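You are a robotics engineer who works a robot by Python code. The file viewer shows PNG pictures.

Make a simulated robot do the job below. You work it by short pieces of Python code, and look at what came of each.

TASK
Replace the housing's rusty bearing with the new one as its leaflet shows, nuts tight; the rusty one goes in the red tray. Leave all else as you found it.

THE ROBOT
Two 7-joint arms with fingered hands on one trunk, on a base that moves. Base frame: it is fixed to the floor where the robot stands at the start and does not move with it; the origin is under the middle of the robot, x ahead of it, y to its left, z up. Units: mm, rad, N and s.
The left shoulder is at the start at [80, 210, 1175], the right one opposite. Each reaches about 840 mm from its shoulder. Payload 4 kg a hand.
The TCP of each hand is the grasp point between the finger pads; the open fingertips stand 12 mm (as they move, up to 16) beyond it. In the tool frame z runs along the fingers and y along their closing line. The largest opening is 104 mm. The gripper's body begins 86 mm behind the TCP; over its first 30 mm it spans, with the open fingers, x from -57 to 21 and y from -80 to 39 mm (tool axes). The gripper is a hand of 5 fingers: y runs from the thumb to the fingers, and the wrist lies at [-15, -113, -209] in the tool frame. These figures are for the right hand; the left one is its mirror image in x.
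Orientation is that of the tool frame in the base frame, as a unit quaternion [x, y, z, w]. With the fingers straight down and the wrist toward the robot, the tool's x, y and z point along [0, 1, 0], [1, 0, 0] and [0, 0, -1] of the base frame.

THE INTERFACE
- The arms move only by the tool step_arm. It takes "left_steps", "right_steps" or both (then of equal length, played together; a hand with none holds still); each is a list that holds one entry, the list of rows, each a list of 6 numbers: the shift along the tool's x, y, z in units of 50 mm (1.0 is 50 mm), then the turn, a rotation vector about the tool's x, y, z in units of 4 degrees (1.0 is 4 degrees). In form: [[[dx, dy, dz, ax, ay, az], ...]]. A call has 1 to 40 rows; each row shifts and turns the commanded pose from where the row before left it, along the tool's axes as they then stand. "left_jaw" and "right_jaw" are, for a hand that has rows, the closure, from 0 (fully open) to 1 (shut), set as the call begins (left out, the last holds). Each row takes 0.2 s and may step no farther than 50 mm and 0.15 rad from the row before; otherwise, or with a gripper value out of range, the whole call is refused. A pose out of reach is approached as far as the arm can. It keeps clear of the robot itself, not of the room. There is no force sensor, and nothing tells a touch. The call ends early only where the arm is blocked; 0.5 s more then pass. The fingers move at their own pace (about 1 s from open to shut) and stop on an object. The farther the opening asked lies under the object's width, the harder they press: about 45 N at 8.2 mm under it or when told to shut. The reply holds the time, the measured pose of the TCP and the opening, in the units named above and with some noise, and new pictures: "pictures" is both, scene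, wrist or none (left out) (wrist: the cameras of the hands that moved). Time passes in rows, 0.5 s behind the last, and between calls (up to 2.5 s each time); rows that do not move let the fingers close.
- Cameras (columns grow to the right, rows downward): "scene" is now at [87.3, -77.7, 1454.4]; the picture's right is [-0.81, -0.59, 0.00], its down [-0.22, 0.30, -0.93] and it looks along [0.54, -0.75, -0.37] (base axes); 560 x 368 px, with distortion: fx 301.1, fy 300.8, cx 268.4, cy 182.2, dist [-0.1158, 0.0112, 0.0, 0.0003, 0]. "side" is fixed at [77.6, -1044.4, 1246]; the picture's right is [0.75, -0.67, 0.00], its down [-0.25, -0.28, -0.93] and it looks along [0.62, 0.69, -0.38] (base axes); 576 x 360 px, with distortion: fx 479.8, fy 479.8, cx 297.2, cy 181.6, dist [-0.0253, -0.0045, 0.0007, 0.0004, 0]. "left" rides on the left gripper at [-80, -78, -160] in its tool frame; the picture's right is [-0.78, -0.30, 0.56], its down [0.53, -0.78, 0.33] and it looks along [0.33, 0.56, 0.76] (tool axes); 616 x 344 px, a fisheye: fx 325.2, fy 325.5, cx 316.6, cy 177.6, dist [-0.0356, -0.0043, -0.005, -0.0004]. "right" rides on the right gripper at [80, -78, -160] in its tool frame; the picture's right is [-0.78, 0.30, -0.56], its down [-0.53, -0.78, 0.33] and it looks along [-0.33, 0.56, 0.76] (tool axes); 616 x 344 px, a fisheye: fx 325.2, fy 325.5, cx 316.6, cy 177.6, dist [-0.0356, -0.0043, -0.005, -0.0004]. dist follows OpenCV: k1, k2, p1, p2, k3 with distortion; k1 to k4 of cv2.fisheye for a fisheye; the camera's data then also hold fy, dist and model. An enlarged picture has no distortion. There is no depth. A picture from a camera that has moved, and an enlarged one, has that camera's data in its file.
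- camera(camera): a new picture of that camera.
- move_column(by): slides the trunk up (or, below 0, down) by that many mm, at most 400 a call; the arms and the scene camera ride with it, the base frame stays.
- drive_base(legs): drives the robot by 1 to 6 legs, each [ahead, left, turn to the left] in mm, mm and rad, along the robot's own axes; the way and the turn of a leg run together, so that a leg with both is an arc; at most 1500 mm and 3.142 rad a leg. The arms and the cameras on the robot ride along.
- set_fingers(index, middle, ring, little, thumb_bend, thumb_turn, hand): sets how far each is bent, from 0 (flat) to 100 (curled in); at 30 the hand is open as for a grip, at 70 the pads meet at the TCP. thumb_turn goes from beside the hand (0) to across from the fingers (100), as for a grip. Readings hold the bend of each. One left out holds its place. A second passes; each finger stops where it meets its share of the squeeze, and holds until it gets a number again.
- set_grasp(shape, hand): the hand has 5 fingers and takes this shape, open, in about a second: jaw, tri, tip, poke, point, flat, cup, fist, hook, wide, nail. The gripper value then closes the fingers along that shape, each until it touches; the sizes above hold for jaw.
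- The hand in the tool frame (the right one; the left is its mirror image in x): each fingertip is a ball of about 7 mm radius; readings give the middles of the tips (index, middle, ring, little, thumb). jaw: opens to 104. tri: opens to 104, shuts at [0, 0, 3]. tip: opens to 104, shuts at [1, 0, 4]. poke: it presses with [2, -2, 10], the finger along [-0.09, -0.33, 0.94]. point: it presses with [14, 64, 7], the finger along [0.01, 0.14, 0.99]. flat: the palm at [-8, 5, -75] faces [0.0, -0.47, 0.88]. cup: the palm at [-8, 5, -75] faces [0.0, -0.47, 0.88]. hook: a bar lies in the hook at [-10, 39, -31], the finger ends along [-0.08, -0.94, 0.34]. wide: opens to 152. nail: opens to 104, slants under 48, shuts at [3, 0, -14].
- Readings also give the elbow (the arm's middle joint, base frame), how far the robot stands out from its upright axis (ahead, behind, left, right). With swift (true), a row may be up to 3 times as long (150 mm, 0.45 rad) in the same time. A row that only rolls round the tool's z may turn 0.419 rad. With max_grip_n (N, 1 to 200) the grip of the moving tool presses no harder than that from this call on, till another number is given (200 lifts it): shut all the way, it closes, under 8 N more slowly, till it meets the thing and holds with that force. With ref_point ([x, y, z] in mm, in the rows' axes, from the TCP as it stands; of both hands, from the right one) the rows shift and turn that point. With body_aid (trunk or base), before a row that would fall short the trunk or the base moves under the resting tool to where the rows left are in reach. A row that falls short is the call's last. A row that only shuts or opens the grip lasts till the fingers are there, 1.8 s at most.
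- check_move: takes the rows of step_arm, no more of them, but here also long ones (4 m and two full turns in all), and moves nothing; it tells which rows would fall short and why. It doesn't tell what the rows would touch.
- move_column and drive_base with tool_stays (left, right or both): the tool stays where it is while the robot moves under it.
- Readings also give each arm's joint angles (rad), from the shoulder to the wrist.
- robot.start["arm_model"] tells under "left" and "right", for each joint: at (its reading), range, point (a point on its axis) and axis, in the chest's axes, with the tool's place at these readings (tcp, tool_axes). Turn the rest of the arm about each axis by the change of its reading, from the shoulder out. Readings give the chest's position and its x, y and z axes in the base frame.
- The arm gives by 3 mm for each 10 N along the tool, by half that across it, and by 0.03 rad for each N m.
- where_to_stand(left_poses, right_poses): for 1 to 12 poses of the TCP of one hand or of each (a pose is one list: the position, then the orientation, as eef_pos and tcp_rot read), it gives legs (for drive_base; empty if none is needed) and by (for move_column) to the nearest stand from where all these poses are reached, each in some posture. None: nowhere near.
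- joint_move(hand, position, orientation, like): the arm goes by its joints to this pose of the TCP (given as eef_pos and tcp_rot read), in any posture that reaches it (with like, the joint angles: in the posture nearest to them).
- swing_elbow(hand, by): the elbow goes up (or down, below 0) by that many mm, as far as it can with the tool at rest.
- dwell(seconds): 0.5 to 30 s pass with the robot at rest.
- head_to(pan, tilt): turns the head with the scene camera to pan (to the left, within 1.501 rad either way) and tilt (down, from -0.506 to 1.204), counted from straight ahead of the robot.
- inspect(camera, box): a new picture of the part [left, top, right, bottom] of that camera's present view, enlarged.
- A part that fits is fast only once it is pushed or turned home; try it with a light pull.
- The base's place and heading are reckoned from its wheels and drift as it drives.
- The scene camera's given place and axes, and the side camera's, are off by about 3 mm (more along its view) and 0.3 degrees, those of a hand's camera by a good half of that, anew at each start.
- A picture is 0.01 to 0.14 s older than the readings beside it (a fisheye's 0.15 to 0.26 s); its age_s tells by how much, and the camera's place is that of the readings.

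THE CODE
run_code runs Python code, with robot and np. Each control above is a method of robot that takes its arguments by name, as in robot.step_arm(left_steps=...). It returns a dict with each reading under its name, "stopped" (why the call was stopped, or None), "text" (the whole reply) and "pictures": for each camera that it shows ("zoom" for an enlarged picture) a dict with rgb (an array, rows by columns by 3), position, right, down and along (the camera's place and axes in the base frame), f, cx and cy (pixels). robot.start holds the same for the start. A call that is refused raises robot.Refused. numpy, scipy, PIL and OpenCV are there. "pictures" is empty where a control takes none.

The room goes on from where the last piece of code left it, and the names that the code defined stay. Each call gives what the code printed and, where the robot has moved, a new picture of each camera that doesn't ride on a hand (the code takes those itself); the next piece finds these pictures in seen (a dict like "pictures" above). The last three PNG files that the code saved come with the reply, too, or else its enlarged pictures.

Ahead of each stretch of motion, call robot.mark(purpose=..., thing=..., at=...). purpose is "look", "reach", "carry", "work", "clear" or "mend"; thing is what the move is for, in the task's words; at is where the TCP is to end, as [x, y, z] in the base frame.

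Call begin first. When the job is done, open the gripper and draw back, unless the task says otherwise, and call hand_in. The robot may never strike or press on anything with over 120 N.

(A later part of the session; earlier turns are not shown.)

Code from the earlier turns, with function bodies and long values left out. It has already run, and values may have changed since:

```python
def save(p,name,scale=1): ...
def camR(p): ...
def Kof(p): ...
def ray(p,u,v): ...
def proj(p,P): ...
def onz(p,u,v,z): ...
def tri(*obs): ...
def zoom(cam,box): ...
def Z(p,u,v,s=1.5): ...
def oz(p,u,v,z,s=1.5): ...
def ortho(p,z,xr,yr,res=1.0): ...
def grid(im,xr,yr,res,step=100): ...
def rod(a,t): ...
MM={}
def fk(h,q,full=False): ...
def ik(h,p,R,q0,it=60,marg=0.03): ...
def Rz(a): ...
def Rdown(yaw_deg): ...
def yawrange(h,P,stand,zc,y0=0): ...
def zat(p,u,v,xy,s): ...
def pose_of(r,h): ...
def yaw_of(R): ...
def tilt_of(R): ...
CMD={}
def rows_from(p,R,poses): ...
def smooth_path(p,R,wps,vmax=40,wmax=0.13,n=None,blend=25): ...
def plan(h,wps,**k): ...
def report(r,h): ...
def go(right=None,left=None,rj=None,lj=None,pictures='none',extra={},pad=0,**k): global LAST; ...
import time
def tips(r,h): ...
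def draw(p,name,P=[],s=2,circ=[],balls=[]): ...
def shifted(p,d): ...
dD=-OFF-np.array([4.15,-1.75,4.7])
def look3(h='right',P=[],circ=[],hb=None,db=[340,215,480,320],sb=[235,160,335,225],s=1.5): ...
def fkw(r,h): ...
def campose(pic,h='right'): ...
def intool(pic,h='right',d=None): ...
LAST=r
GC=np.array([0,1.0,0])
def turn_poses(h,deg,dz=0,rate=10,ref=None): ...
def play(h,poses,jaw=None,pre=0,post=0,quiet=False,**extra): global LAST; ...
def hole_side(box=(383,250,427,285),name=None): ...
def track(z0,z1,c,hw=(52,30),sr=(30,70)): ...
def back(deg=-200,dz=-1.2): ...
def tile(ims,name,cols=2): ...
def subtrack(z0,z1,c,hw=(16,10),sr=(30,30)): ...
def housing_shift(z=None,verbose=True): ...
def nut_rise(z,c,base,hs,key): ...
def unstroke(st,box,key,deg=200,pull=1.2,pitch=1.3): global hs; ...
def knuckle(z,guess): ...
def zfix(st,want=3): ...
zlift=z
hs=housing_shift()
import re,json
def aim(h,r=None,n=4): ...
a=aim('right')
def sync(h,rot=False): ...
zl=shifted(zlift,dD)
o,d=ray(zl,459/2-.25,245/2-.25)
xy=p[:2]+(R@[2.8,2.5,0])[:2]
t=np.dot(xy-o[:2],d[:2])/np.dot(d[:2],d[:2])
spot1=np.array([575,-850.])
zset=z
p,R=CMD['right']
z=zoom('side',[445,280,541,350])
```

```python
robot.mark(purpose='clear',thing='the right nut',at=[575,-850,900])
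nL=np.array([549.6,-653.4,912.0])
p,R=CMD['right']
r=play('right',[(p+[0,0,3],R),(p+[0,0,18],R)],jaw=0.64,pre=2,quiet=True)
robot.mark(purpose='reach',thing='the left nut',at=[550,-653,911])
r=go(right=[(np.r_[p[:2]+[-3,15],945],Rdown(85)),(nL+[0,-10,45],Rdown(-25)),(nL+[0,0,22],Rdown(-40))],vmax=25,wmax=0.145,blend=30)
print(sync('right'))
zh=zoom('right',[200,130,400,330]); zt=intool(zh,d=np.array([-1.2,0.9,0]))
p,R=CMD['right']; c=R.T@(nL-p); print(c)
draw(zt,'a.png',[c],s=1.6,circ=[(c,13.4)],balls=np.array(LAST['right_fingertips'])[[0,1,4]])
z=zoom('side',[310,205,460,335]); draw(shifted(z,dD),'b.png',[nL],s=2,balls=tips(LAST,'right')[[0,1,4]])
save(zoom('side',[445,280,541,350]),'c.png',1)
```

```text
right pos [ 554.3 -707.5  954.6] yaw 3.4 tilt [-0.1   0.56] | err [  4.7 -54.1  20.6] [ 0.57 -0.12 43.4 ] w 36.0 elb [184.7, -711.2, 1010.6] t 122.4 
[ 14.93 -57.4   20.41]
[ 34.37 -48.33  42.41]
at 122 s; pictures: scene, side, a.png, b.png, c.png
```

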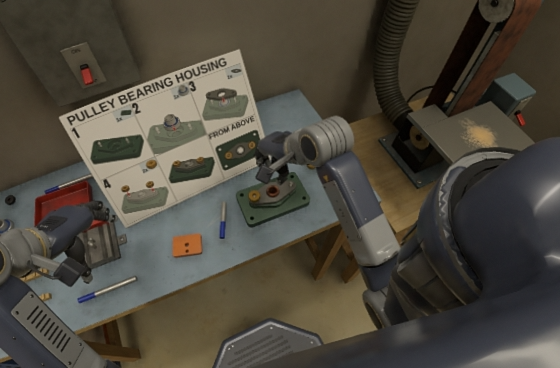

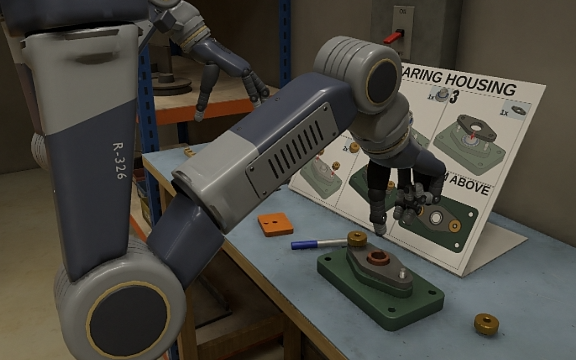

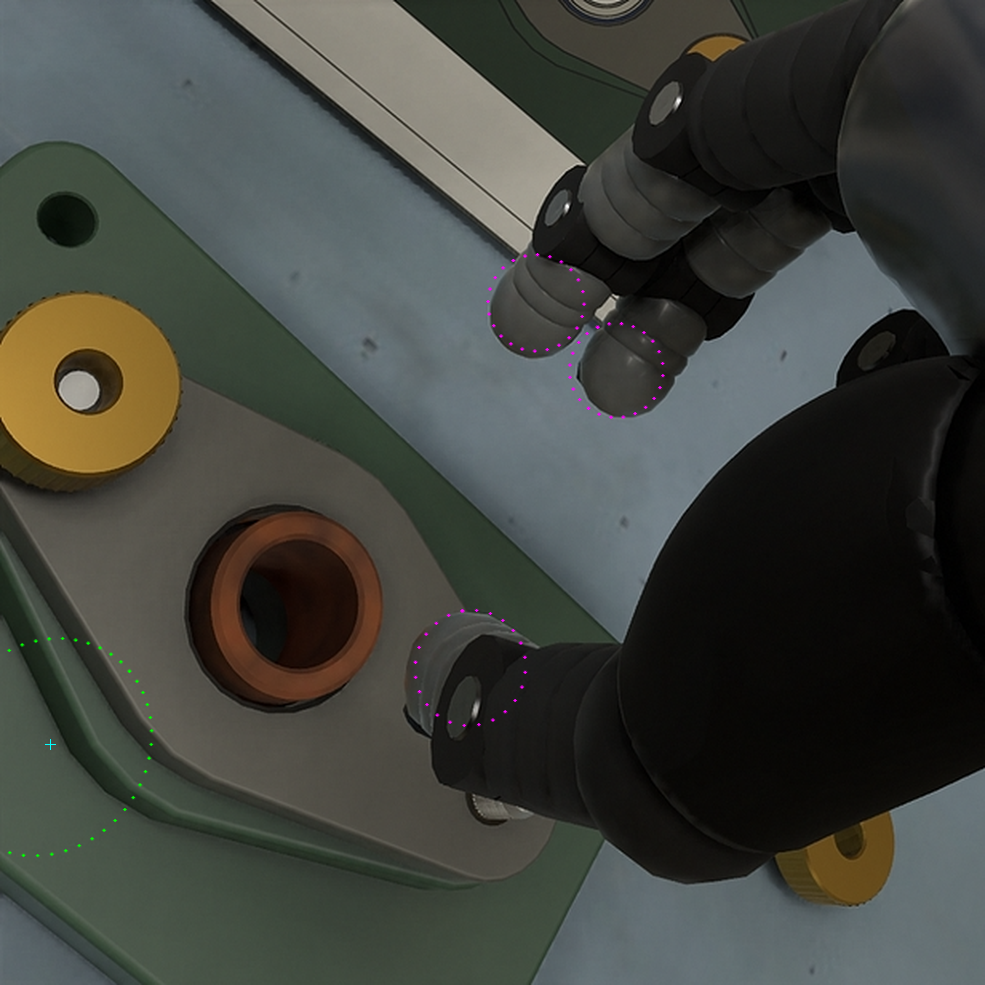

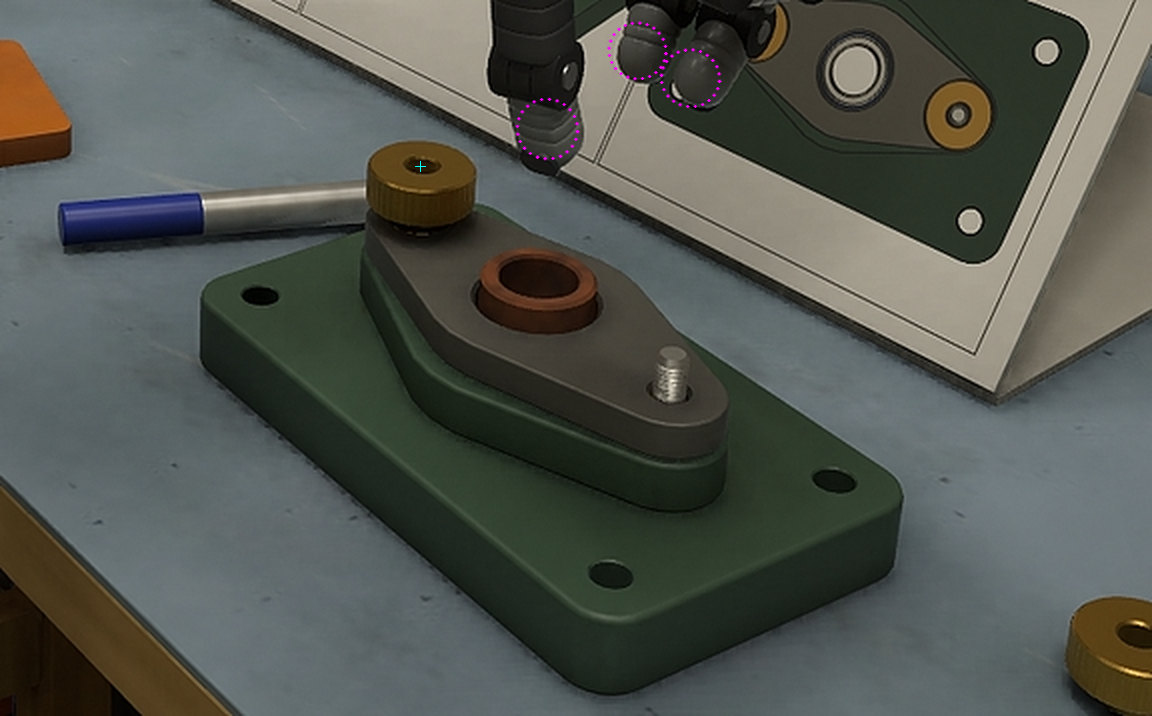

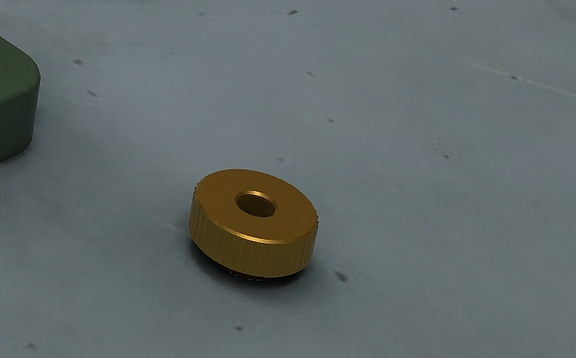

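```python
print(LAST['text']); print(LAST.keys())
pm,Rm=pose_of(LAST,'right'); CMD['right']=(pm,Rdown(yaw_of(Rm)))
print(aim('right'))
```

```text
clock: 122.4
left_eef_pos: [559.8, -328.1, 1022.3]
left_tcp_rot: [0.906, 0.424, 0.001, -0.001]
left_grip_width: 103.7
left_shape: jaw
left_bend: [30.0, 30.0, 30.0, 30.0, 30.0, 97.0]
left_fingertips: [[-6.2, 58.1, 3.0], [11.2, 59.1, 3.8], [27.6, 60.1, -0.5], [43.2, 57.3, -18.7], [-0.3, -59.1, 2.2]]
left_joint angles: [-0.354, 0.19, 0.55, 2.197, 0.347, -1.855, -0.588]
left_elbow: [283.0, -278.7, 1005.6]
right_eef_pos: [554.3, -707.5, 954.6]
right_tcp_rot: [0.686, 0.728, 0.003, -0.004]
right_grip_width: 36.0
right_shape: tri
right_bend: [55.0, 56.0, 95.0, 96.0, 57.0, 100.0]
right_fingertips: [[9.2, 25.6, 3.2], [-7.4, 24.1, 4.3], [-25.3, -6.5, -55.8], [-36.9, -7.7, -61.5], [-0.3, -25.9, 2.5]]
right_joint angles: [1.293, 0.168, -1.255, 2.005, -2.862, 1.41, 3.009]
right_elbow: [184.7, -711.2, 1010.6]
right hand out of reach, approached as far as the arm can: row 14 (row 14: joint 5, 7 at its end (1 is at the shoulder); short by 13.0 mm and 0.122 rad)
right joints allow a turn about the tool's z of: [0.0, -6.283]
trunk travel left (down, up): [-680.0, 160.0]
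robot x, y, heading: [146.4, -446.2, -0.131]
stands out: [505.0, 270.0, 293.0, 309.0]
chest position: [147.1, -447.2, 1305.2]
chest axes: [[0.9909, -0.1345, -0.0017], [0.1345, 0.9909, 0.0005], [0.0017, -0.0007, 1.0]]
head pan, tilt: [-0.452, 1.002]
dict_keys(['stopped', 'text', 'clock', 'left_eef_pos', 'left_tcp_rot', 'left_grip_width', 'left_shape', 'left_bend', 'left_fingertips', 'left_joint angles', 'left_elbow', 'right_eef_pos', 'right_tcp_rot', 'right_grip_width', 'right_shape', 'right_bend', 'right_fingertips', 'right_joint angles', 'right_elbow', 'right hand out of reach, approached as far as the arm can', "right joints allow a turn about the tool's z of", 'trunk travel left (down, up)', 'robot x, y, heading', 'stands out', 'chest position', 'chest axes', 'head pan, tilt', 'pictures'])
[[ 555.74 -709.45  953.95]
 [ 556.25 -709.79  954.8 ]
 [ 554.74 -709.61  954.45]
 [ 555.   -708.96  954.75]
 [ 555.09 -708.91  954.  ]]
at 122 s; pictures: scene, side
```

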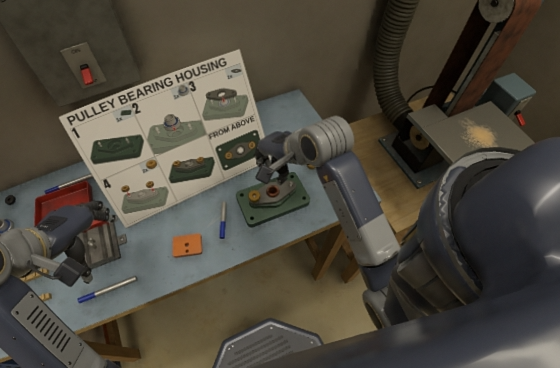

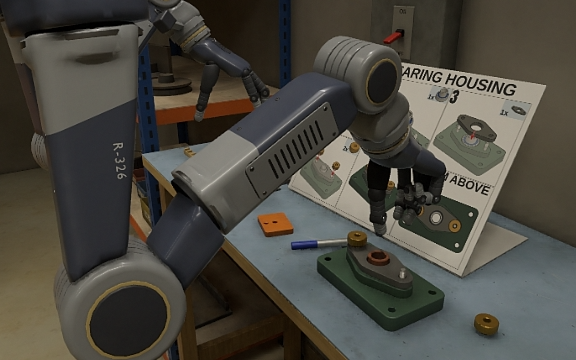

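```python
CMD['right']=(aim('right').mean(0),CMD['right'][1])
def chk(h,poses):
    r=robot.check_move(**{h+'_steps':[rows_from(*CMD[h],poses)]}); return r['text']
def arc(c,y0,y1,step=20,ref=GC):
    n=int(np.ceil(abs(y1-y0)/step)); return [(np.array(c)-Rdown(y)@ref,Rdown(y)) for y in np.linspace(y0,y1,n+1)[1:]]
for y0 in (5,15,25):
    ps=smooth_path(*CMD['right'],[(nL+[0,0,30],Rdown(y0)),(nL+[0,0,-1],Rdown(y0))],vmax=25)
    print(y0,chk('right',ps+arc(nL,y0,100,12)).split('\n')[0])
    print(y0,chk('right',ps+arc(nL,y0,100,12)+arc(nL,100,-100,16)))
```

```text
5 right hand would fall short: row 2, 3, 4, 5 (row 2: joint 5, 7 at its end (1 is at the shoulder); short by 24.0 mm and 0.0 rad; another posture of the arm reaches the last pose; with body_aid the robot looks for a place from which the rows are in reach)
5 right hand would fall short: row 2, 3, 4, 5, 19, 20, 21, 22, 23, 24, 25, 26 (row 2: joint 5, 7 at its end (1 is at the shoulder); short by 24.0 mm and 0.0 rad; another posture of the arm reaches the last pose; with body_aid the robot looks for a place from which the rows are in reach)
right fingertips at the last pose, as now bent (base frame): [[554.0, -679.0, 908.0], [537.0, -675.0, 908.0], [526.0, -641.0, 969.0], [515.0, -638.0, 975.0], [554.0, -626.0, 910.0]]
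15 every row is in reach
15 right hand would fall short: row 19, 20, 21, 22, 23, 24, 25, 26 (row 19: joint 5, 7 at its end (1 is at the shoulder); short by 1.0 mm and 0.07 rad; another posture of the arm reaches the last pose; with body_aid the robot looks for a place from which the rows are in reach)
right fingertips at the last pose, as now bent (base frame): [[554.0, -679.0, 908.0], [537.0, -675.0, 908.0], [526.0, -641.0, 969.0], [515.0, -638.0, 975.0], [554.0, -626.0, 910.0]]
25 every row is in reach
25 right hand would fall short: row 19, 20, 21, 22, 23, 24, 25, 26 (row 19: joint 5 at its end (1 is at the shoulder); short by 1.0 mm and 0.192 rad; another posture of the arm reaches the last pose; with body_aid the robot looks for a place from which the rows are in reach)
right fingertips at the last pose, as now bent (base frame): [[554.0, -679.0, 908.0], [537.0, -675.0, 908.0], [526.0, -641.0, 969.0], [515.0, -638.0, 975.0], [554.0, -626.0, 910.0]]
at 122 s; pictures: scene, side
```

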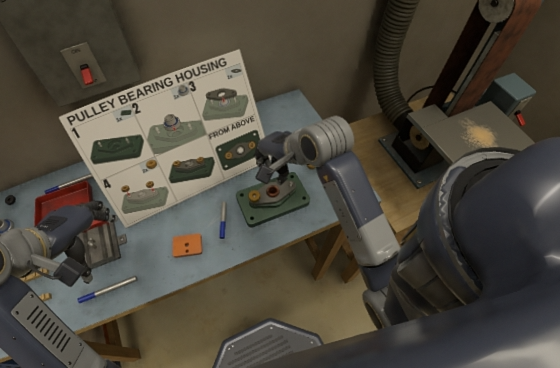

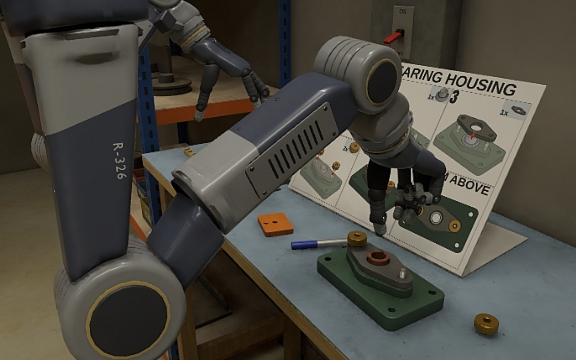

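```python
DT={'right':np.array([-1.2,0.9,0]),'left':np.zeros(3)}
pm,Rm=pose_of(LAST,'right'); pa=CMD['right'][0]; pcam,Rcam=campose(zh)
for nm,(pp,RR) in dict(meas=(pm,Rm),aim=(pa,Rm),cam=(pcam,Rcam)).items():
    c=oz(zt,88,381,pp[2]-912.0,1.6); print(nm,pp,pp+RR@c)
robot.mark(purpose='reach',thing='the left nut',at=[549,-654,911])
R20=Rdown(20)
tgt=nL-R20@GC
ps=smooth_path(*CMD['right'],[(tgt+[0,-8,38],Rdown(17)),(tgt+[0,0,14],R20)],vmax=22,blend=12)
print(chk('right',ps))
r=play('right',ps); print(sync('right'))
zh=zoom('right',[230,150,380,300]); zt=intool(zh,d=DT['right'])
p,R=CMD['right']; c=R.T@(nL-p); print(c)
draw(zt,'a.png',[c],s=1.6,circ=[(c,13.4)],balls=np.array(LAST['right_fingertips'])[[0,1,4]])
z=zoom('side',[315,195,411,275]); draw(shifted(z,dD),'b.png',[nL],s=2,balls=tips(LAST,'right')[[0,1,4]]);
```

```text
meas [ 554.3 -707.5  954.6] [ 548.15 -653.64  912.54]
aim [ 555.36 -709.35  954.39] [ 549.13 -655.47  912.54]
cam [ 555.43 -708.91  955.61] [ 549.66 -655.07  912.62]
every row is in reach
right fingertips at the last pose, as now bent (base frame): [[570.0, -636.0, 923.0], [575.0, -652.0, 922.0], [551.0, -680.0, 982.0], [553.0, -691.0, 988.0], [524.0, -662.0, 923.0]]
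right pos [ 548.8 -653.   925.3] yaw 20.3 tilt [-0.12  0.22] | err [ 0.14  0.74 -0.7 ] [0.23 0.12 0.27] w 36.0 elb [178.2, -669.0, 1007.7] t 123.8 
[-0.08  0.23  0.27]
[-0.24  1.   14.27]
at 124 s; pictures: scene, side, a.png, b.png
```

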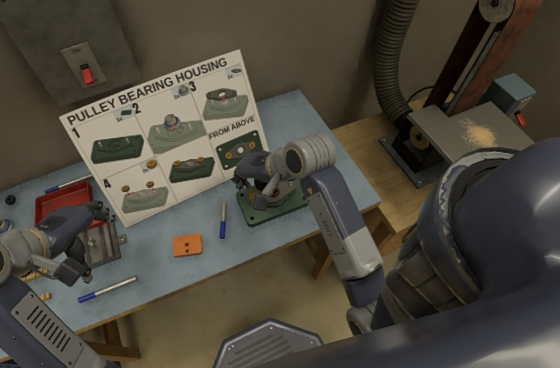

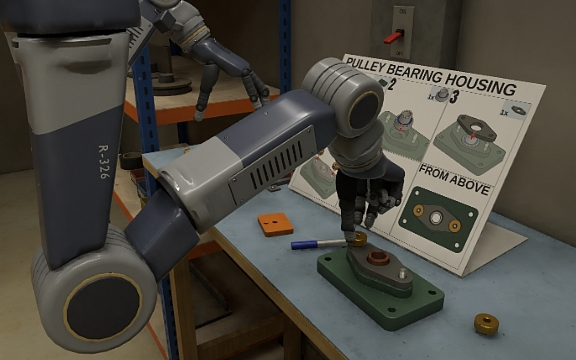

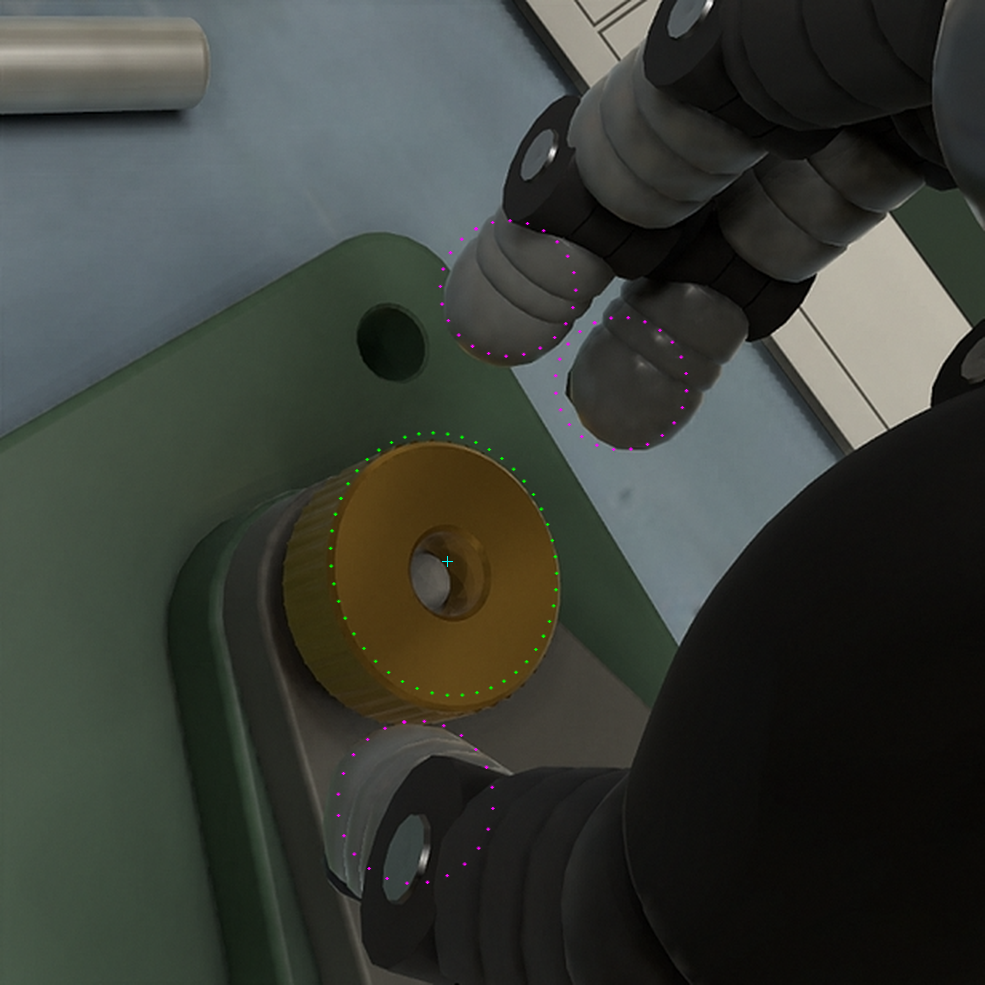

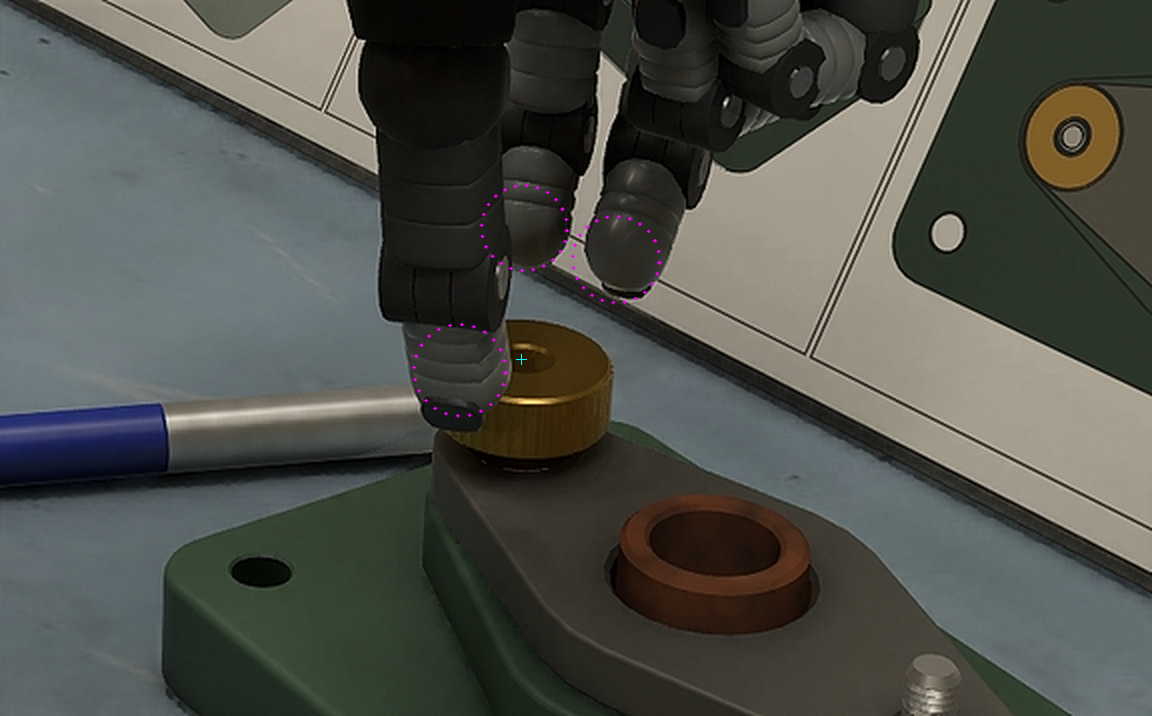

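```python
p,R=CMD['right']; c=oz(zt,450,573,14.0,1.6); print(c)
g=p+R@np.array([c[0]-0.0,c[1]-1.0,15.0])
r=go(right=[(g,R)],n=3); print(sync('right'))
zh=zoom('right',[240,150,380,290]); save(zh,'a.png',1.2)
robot.mark(purpose='work',thing='the left nut',at=g.round().tolist())
r=play('right',turn_poses('right',15,rate=5),jaw=0.9,pre=3); print(sync('right'),r['right_fingertips'])
hs=housing_shift() or hs
zh=zoom('right',[240,150,380,290]); save(zh,'b.png',1.2)
save(zoom('side',[310,205,460,335]),'c.png',2)
```

```text
[-0.92 -0.11 14.  ]
right pos [ 547.2 -654.2  910.5] yaw 20.2 tilt [-0.06  0.32] | err [-0.64  0.56 -0.77] [0.32 0.06 0.2 ] w 36.0 elb [174.5, -642.4, 1005.0] t 125.0 
[-0.07  0.04  0.  ]
right pos [ 550.3 -655.8  911. ] yaw 35.2 tilt [0.05 0.1 ] | err [ 2.4  -0.85 -0.27] [ 0.1  -0.05  0.23] w 17.3 elb [185.2, -715.0, 1009.7] t 127.1 
[-0.59  0.91  3.05] [[4.2, 19.2, 4.1], [-6.6, 16.2, 3.2], [-25.2, -4.8, -64.8], [-36.6, -6.0, -70.0], [-6.9, -12.8, 1.1]]
housing turn 3.82 shift at R [-5.15 -0.37] L [-11.39   0.47] n 3
at 128 s; pictures: scene, side, a.png, b.png, c.png
```

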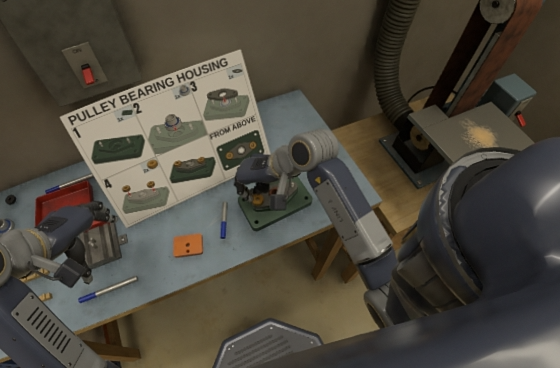

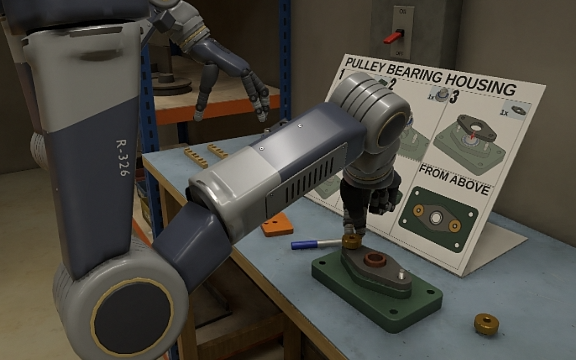

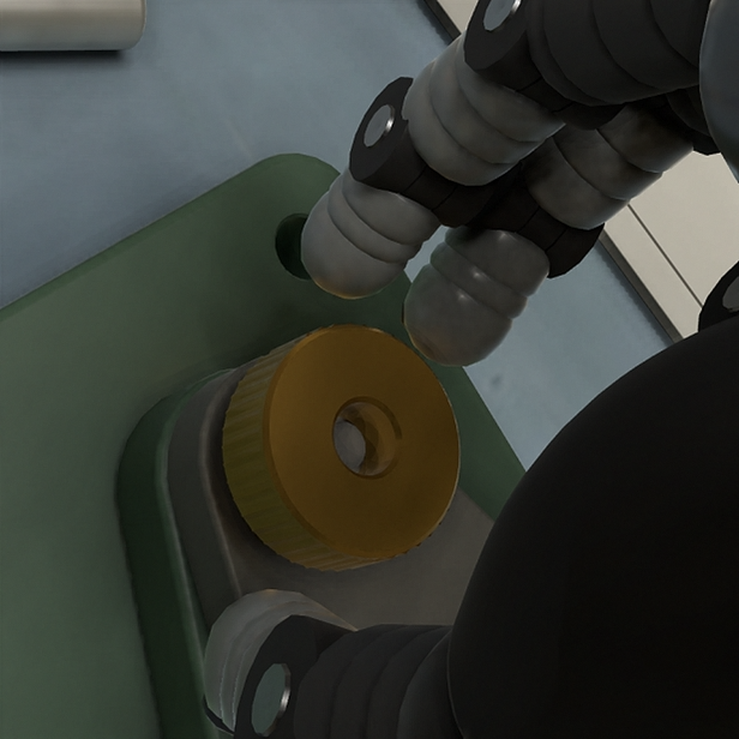

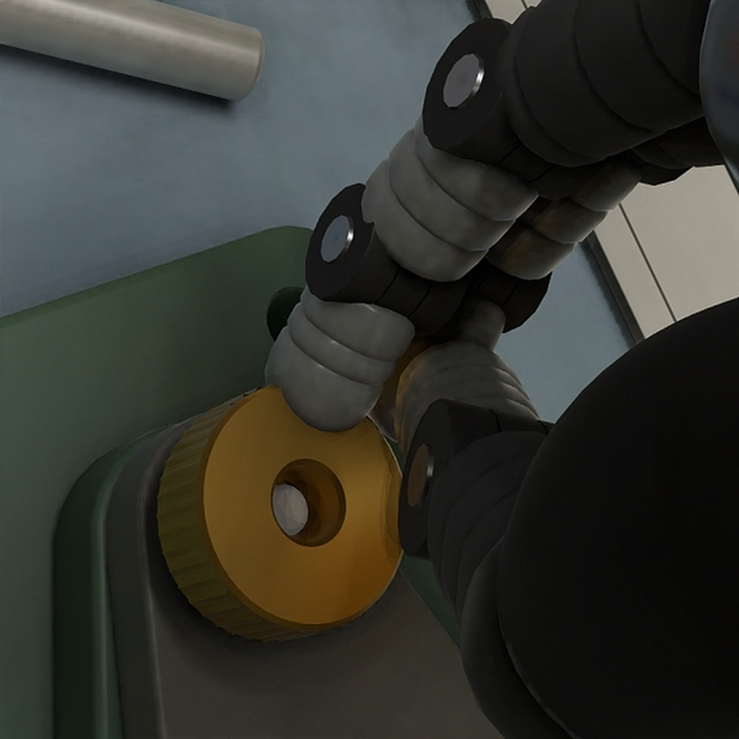

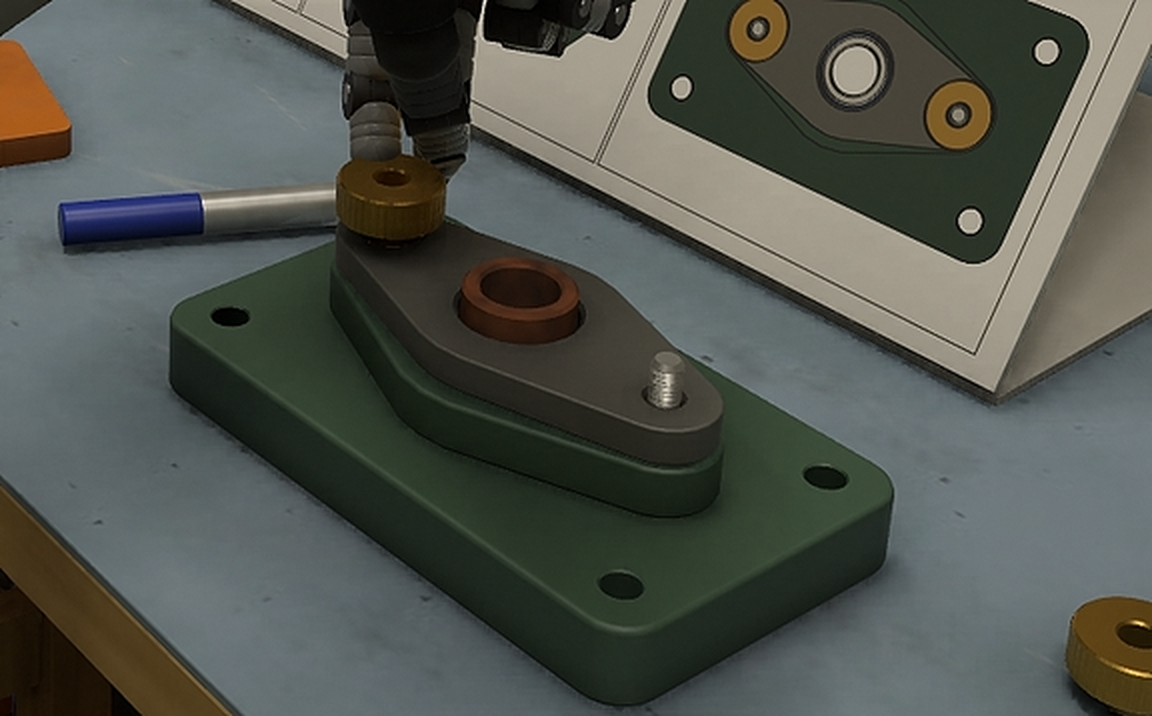

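```python
CMD['right']=(CMD['right'][0]-np.array([-0.59,0.91,3.05]),CMD['right'][1])
stand=(147.5,-447.2,-0.1348)
def swivels(h,P,yaw,branch,zc=1305.3,R=None):
    m=MM[h]; c=np.array([stand[0],stand[1],zc]); Rb=Rz(stand[2]); pl=Rb.T@(np.array(P)-c); Rl=Rb.T@(Rdown(yaw) if R is None else R); out=[]
    rng=np.random.default_rng(0)
    for k in range(120):
        q0=rng.uniform(m['rng'][:,0],m['rng'][:,1]); q0[5]=branch*abs(q0[5])
        q,ok=ik(h,pl,Rl,q0,50,0.0)
        if ok and np.sign(q[5])==branch:
            e=c+Rb@fk(h,q,True)[2][3]; out.append((e,q))
    return sorted(out,key=lambda t:t[0][2])
for yaw in (50,65,90):
    print('yaw',yaw)
    o=swivels('right',[539,-653,935],yaw,1)
    for e,q in o[::max(1,len(o)//9)]: print(e.round(),q)
```

```text
yaw 50
[ 222. -672. 1006.] [ 0.16  0.15 -0.    1.82 -2.55  1.67  2.13]
[ 239. -625. 1011.] [-0.62  0.23  0.89  1.82 -2.69  1.75  1.99]
[ 206. -742. 1016.] [ 1.09  0.29 -1.09  1.82 -2.37  1.53  2.31]
[ 201. -792. 1034.] [ 1.25  0.45 -1.37  1.82 -2.24  1.4   2.42]
[ 205. -856. 1075.] [-1.85 -0.69  1.55  1.82 -2.1   1.2   2.56]
[ 374. -468. 1162.] [-0.9   1.05  1.84  1.82  2.72  1.76  1.14]
[ 412. -469. 1229.] [-0.81  1.28  1.99  1.82  2.5   1.64  0.93]
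[ 463. -532. 1351.] [-0.54  1.68  2.34  1.82  2.16  1.3   0.6 ]
[ 368. -899. 1381.] [ 0.76  1.77 -2.46  1.82 -0.58  0.03  2.12]
[ 377. -888. 1392.] [ 0.72  1.8  -2.52  1.82  1.03  0.05  0.55]
[ 385. -879. 1399.] [ 0.68  1.83 -2.56  1.82  1.31  0.09  0.3 ]
yaw 65
[ 247. -683. 1010.] [ 0.21  0.25 -0.04  1.72 -2.47  1.8   1.92]
[ 254. -663. 1011.] [-0.06  0.25  0.27  1.72 -2.54  1.84  1.87]
[ 273. -617. 1019.] [-0.52  0.34  0.85  1.72 -2.72  1.92  1.72]
[ 225. -801. 1040.] [ 1.1   0.5  -1.22  1.72 -2.1   1.51  2.18]
[ 370. -494. 1128.] [-0.83  0.93  1.67  1.72  2.77  1.94  1.06]
[ 403. -482. 1184.] [-0.79  1.14  1.83  1.72  2.53  1.84  0.87]
[ 435. -490. 1250.] [-0.7   1.36  2.    1.72  2.29  1.68  0.69]
[ 342. -925. 1338.] [ 0.88  1.63 -2.27  1.72 -0.83  0.37  2.04]
[ 474. -572. 1375.] [-0.41  1.75  2.43  1.72  1.88  1.25  0.45]
[ 476. -591. 1390.] [-0.35  1.8   2.51  1.72  1.82  1.18  0.43]
yaw 90
[ 288. -698. 1022.] [ 0.21  0.4  -0.08  1.53 -2.41  2.    1.59]
[ 280. -735. 1026.] [ 0.49  0.43 -0.46  1.53 -2.25  1.92  1.68]
[ 273. -777. 1038.] [ 0.73  0.51 -0.83  1.53 -2.09  1.8   1.76]
[ 271. -831. 1068.] [ 0.92  0.68 -1.19  1.53 -1.87  1.62  1.84]
[ 410. -504. 1167.] [-0.7   1.08  1.67  1.53  2.42  2.    0.62]
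[ 431. -501. 1213.] [-0.67  1.24  1.83  1.53  2.21  1.89  0.51]
[ 451. -510. 1262.] [-0.62  1.4   1.99  1.53  2.01  1.74  0.42]
[ 463. -525. 1299.] [-0.56  1.51  2.12  1.53  1.87  1.62  0.37]
[ 477. -566. 1354.] [-0.42  1.68  2.35  1.53  1.64  1.41  0.33]
[ 404. -867. 1385.] [ 0.6   1.78 -2.52  1.53 -0.07  0.64  1.16]
at 128 s; pictures: none, as the robot has not moved
```

```python
robot.mark(purpose='mend',thing='the left nut',at=[540,-653,935])
p,R=CMD['right']
r=play('right',[(p+[0,0,6],R),(p+[0,0,15],R)])
hs=housing_shift() or hs
nL=np.array([549.6,-653.4,912.0])+np.r_[hs['L']-np.array([-0.51,-0.26]),0]+[-1.0,-0.5,0]; print(nL)
ps=smooth_path(*CMD['right'],[(nL+[0,0,25],Rdown(62))],wmax=0.14); print(chk('right',ps))
r=play('right',ps,jaw=0.64); print(r['right_joint angles'])
r=robot.swing_elbow(hand='right',by=1372-r['right_elbow'][2]); LAST=r; print(r['text'])
print(sync('right'))
print(chk('right',arc(nL+[0,0,25],62,-85,16)))
```

```text
right pos [ 547.3 -654.2  926.6] yaw 35.1 tilt [-0.25  0.26] | err [-0.6   0.75  0.33] [0.26 0.25 0.13] w 10.6 elb [187.8, -731.0, 1012.7] t 129.2 
housing turn 3.81 shift at R [-5.15 -0.37] L [-11.38   0.47] n 3
[ 537.73 -653.17  912.  ]
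every row is in reach
right fingertips at the last pose, as now bent (base frame): [[536.0, -638.0, 933.0], [550.0, -646.0, 933.0], [557.0, -672.0, 992.0], [565.0, -679.0, 999.0], [531.0, -666.0, 934.0]]
right pos [ 537.  -654.2  936.9] yaw 62.2 tilt [0.05 0.22] | err [-0.73 -1.03 -0.1 ] [ 0.22 -0.06  0.23] w 35.3 elb [221.2, -796.0, 1038.0] t 130.6 
[1.124, 0.483, -1.23, 1.754, -2.128, 1.508, 2.22]
clock: 133.3
left_eef_pos: [559.2, -328.6, 1023.0]
left_tcp_rot: [0.906, 0.424, 0.001, -0.001]
left_grip_width: 103.7
left_shape: jaw
left_bend: [30.0, 30.0, 30.0, 30.0, 30.0, 97.0]
left_fingertips: [[-6.2, 58.1, 3.0], [11.2, 59.1, 3.8], [27.6, 60.1, -0.5], [43.2, 57.3, -18.7], [-0.3, -59.1, 2.2]]
left_joint angles: [-0.358, 0.187, 0.553, 2.199, 0.347, -1.854, -0.588]
left_elbow: [281.7, -275.2, 1007.6]
right_eef_pos: [537.2, -654.7, 936.5]
right_tcp_rot: [0.24, 0.971, 0.004, 0.001]
right_grip_width: 35.3
right_shape: tri
right_bend: [55.0, 56.0, 95.0, 96.0, 57.0, 100.0]
right_fingertips: [[9.2, 25.2, 3.5], [-8.1, 25.4, 4.7], [-24.8, -6.3, -55.3], [-35.4, -9.6, -61.7], [0.3, -26.1, 3.2]]
right_joint angles: [0.813, 1.735, -2.389, 1.754, -0.445, 0.25, 1.773]
right_elbow: [358.2, -909.8, 1369.0]
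trunk travel left (down, up): [-680.0, 160.0]
robot x, y, heading: [146.4, -446.3, -0.131]
stands out: [484.0, 270.0, 293.0, 510.0]
chest position: [148.8, -446.4, 1304.9]
chest axes: [[0.9909, -0.1345, -0.0023], [0.1345, 0.9909, 0.0003], [0.0023, -0.0006, 1.0]]
head pan, tilt: [-0.452, 1.002]
[ 0.35 -0.36  0.21]
right hand would fall short: row 4, 5, 6, 7, 8, 9, 10 (row 4: joint 5, 7 at its end (1 is at the shoulder); short by 2.0 mm and 0.14 rad; another posture of the arm reaches the last pose; with body_aid the robot looks for a place from which the rows are in reach)
right fingertips at the last pose, as now bent (base frame): [[548.0, -677.0, 933.0], [531.0, -677.0, 933.0], [512.0, -647.0, 992.0], [501.0, -646.0, 999.0], [535.0, -626.0, 934.0]]
at 133 s; pictures: scene, side, 197_zoom.png
```

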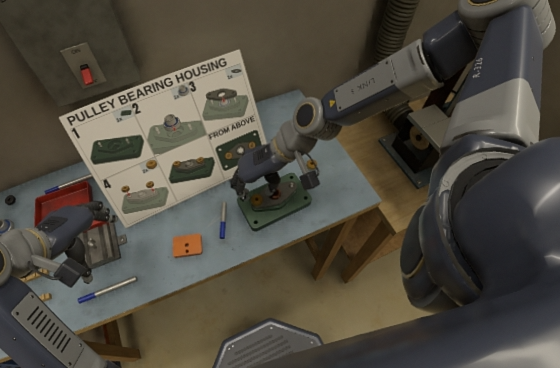

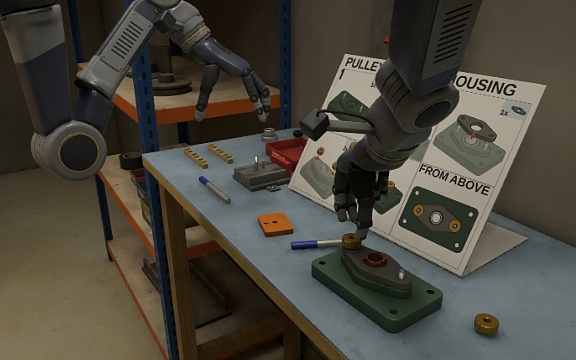

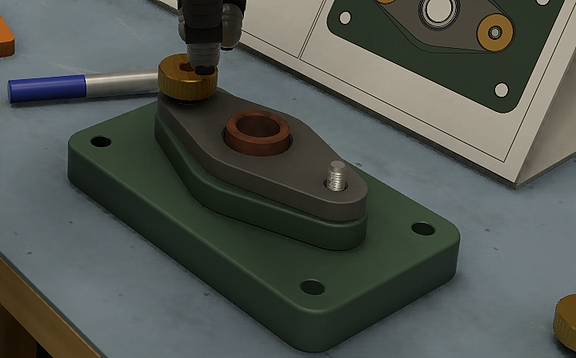

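```python
def ok(h,ps): 
    t=chk(h,ps); return 'OK' if t.startswith('every row') else t.split(' (')[0][-40:]
for step in (8,12,16,22):
    for dz in (25,12,0):
        ps=[(p_+[0,0,(25-dz)*max(0,1-(i+1)/2)],R_) for i,(p_,R_) in enumerate(arc(nL+[0,0,dz],62,-85,step))]
        print(step,dz,ok('right',ps))
```

```text
8 25 , 10, 11, 12, 13, 14, 15, 16, 17, 18, 19
8 12 OK
8 0 OK
12 25 short: row 5, 6, 7, 8, 9, 10, 11, 12, 13
12 12 OK
12 0 OK
16 25 uld fall short: row 4, 5, 6, 7, 8, 9, 10
16 12 OK
16 0 OK
22 25 hand would fall short: row 3, 4, 5, 6, 7
22 12 OK
22 0 OK
at 133 s; pictures: scene, side
```

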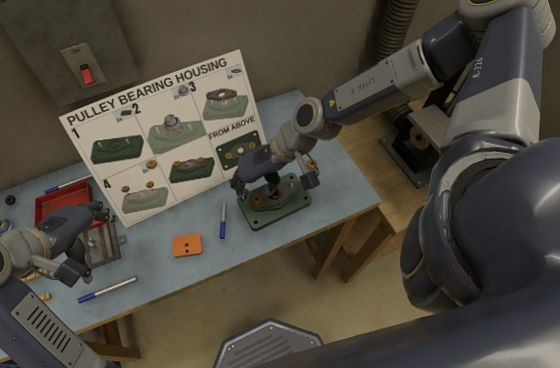

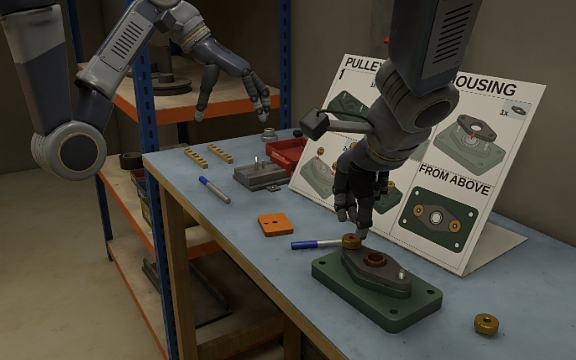

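```python
robot.mark(purpose='reach',thing='the left nut',at=[538,-653,911])
ps=[(p_+[0,0,13*max(0,1-(i+1)/2)],R_) for i,(p_,R_) in enumerate(arc(nL+[0,0,12],62,-85,8.2))]
print(ok('right',ps)); r=play('right',ps); print(r['right_joint angles']); print(sync('right'))
zh=zoom('right',[230,150,380,300]); zt=intool(zh,d=DT['right'])
p,R=CMD['right']; c=R.T@(nL-p); print(c)
draw(zt,'a.png',[c],s=1.6,circ=[(c,13.4)],balls=np.array(LAST['right_fingertips'])[[0,1,4]])
z=zoom('side',[310,195,406,275]); draw(shifted(z,dD),'b.png',[nL],s=2,balls=tips(LAST,'right')[[0,1,4]]);
print(ok('right',[(p+[0,0,-13],R)]+arc(nL,-85,115,12)+arc(nL,115,-85,16)))
```

```text
OK
right pos [ 536.7 -652.7  924. ] yaw -85.0 tilt [-0.25  0.56] | err [-0.94 -0.52  0.  ] [0.56 0.25 0.04] w 35.3 elb [439.9, -823.9, 1218.7] t 137.3 
[0.379, 1.264, -1.929, 1.658, 0.972, -1.848, 2.744]
[-0.81 -0.42  0.15]
[ 0.84  0.65 12.15]
OK
at 137 s; pictures: scene, side, a.png, b.png
```

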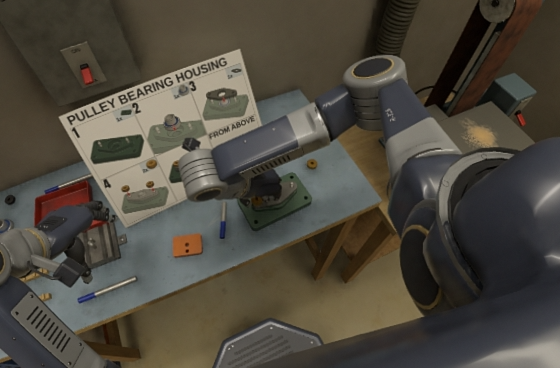

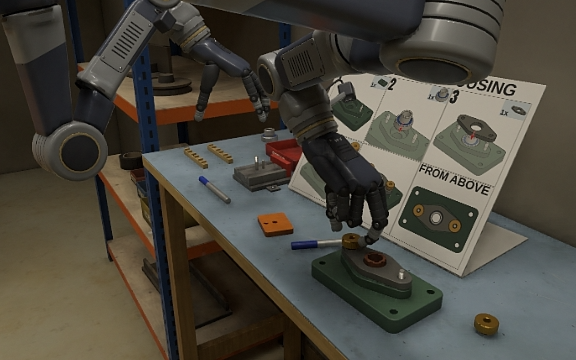

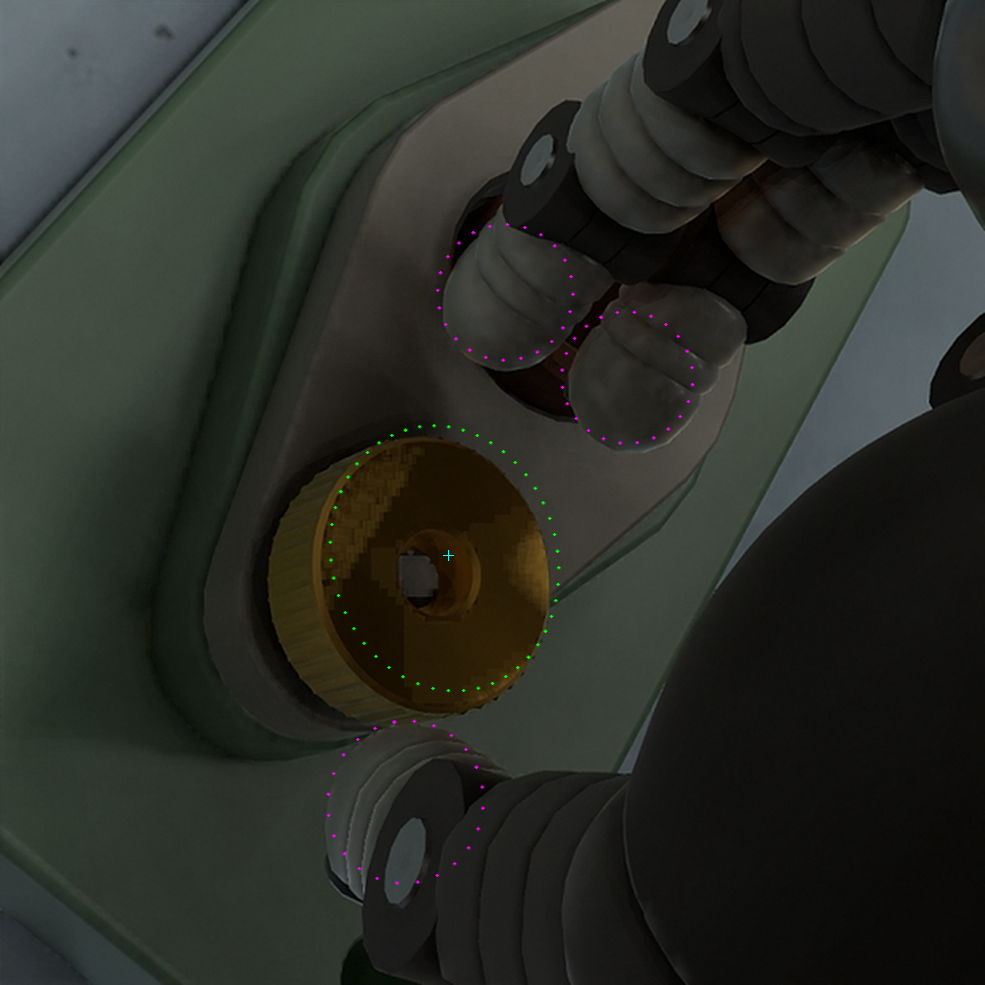

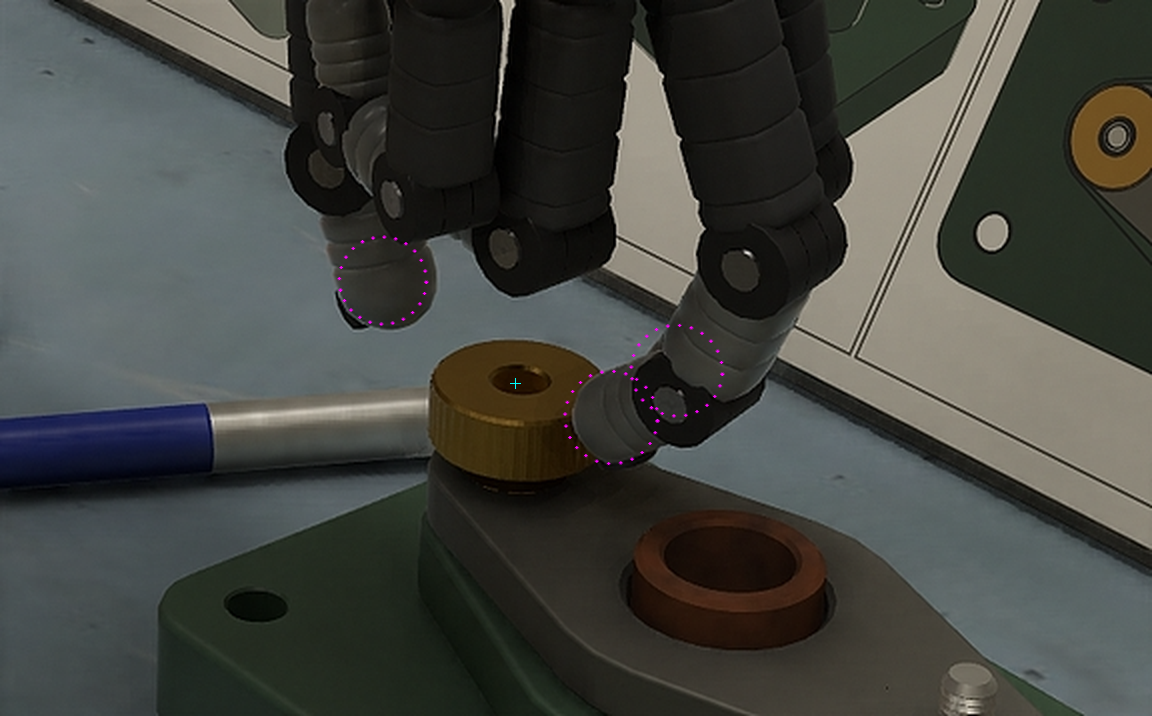

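```python
def cm_tips(h,rows):
    t=robot.check_move(**{h+'_steps':[rows]})['text']
    return np.array(json.loads(re.search(r'\(base frame\): (\[\[.*?\]\])',t).group(1)))
def aim2(h):
    A=[cm_tips(h,[[0,0,0]+r]) for r in ([0,0,0],[45,0,0],[0,45,0],[0,0,45])]
    p=np.mean(A,(0,1))
    z=(cm_tips(h,[[0,0,20,0,0,0]])-A[0]).mean(0)/1000; y=(cm_tips(h,[[0,20,0,0,0,0]])-A[0]).mean(0)/1000
    U,_,V=np.linalg.svd(np.array([np.cross(y,z),y,z]).T); return p,U@V
t0=time.time(); pa,Ra=aim2('right'); print(time.time()-t0)
print(pa,yaw_of(Ra),tilt_of(Ra)); print(CMD['right'][0]); pm,Rm=pose_of(LAST,'right'); print(pm,yaw_of(Rm),tilt_of(Rm)); pc,Rc=campose(zh); print(pc,yaw_of(Rc),tilt_of(Rc))
pa,Ra=aim2('left'); print(pa,yaw_of(Ra),tilt_of(Ra))
for z_ in (10,11,12,13): print(oz(zt,438,575,z_,1.6))
```

```text
5.366859197616577
[ 537.05 -652.35  924.  ] -84.96426186303027 [-0.01  0.4 ]
[ 536.83 -652.59  924.15]
[ 536.7 -652.7  924. ] -84.95721988760518 [-0.25  0.56]
[ 536.   -653.49  923.97] -84.89540975729491 [-0.13  0.54]
[ 559.1 -328.  1022. ] -40.13274012768384 [-0.05  0.12]
[ 2.07 -2.71 10.  ]
[ 1.62 -2.28 11.  ]
[ 1.17 -1.84 12.  ]
[ 0.72 -1.4  13.  ]
at 137 s; pictures: scene, side
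```

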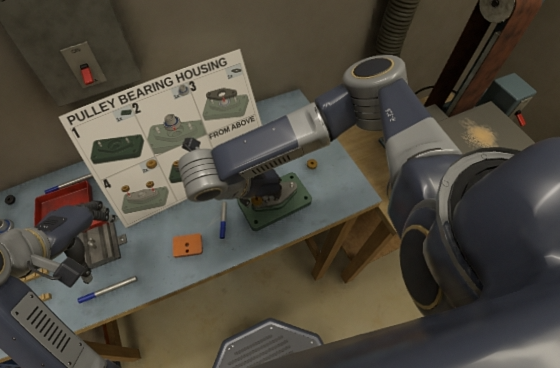

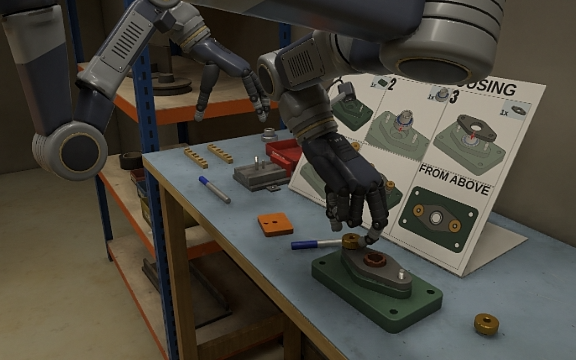

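```python
def side_in_tool(z,pose,corr=None):
    p,R=pose; q=dict(z); q['position']=R.T@(np.array(z['position'])+dD-p)
    for k in('right','down','along'): q[k]=R.T@np.array(z[k])
    if corr:
        es=[]
        for P,(u,v),s in corr:
            o,d=ray(q,(u+.5)/s-.5,(v+.5)/s-.5); es.append(o+d*np.dot(P-o,d)-P)
        print('side corr',np.array(es)); q['position']=q['position']-np.mean(es,0)
    return q
ft=np.array(LAST['right_fingertips']); print(ft[[0,1,4]])
I_=oz(zt,506,305,3.7,1.6); M_=oz(zt,633,385,3.9,1.6); T_=oz(zt,405,806,3.2,1.6); print(I_,M_,T_)
pa,Ra=aim2('right')
zs_=side_in_tool(z,(pa,Ra),[(T_,(388,281),2),(M_,(617,417),2)])
print(tri(Z(zt,438,575,1.6),Z(zs_,521,379,2)))
```

```text
[[  9.2  25.2   3.5]
 [ -8.1  25.4   4.7]
 [  0.3 -26.1   3.2]]
[ 8.46 24.05  3.7 ] [-8.7  24.48  3.9 ] [  0.15 -26.54   3.2 ]
side corr [[0.7  1.17 0.31]
 [0.79 1.96 0.81]]
(array([ 1.61, -1.46, 11.78]), [0.6, 0.6])
at 137 s; pictures: scene, side
```

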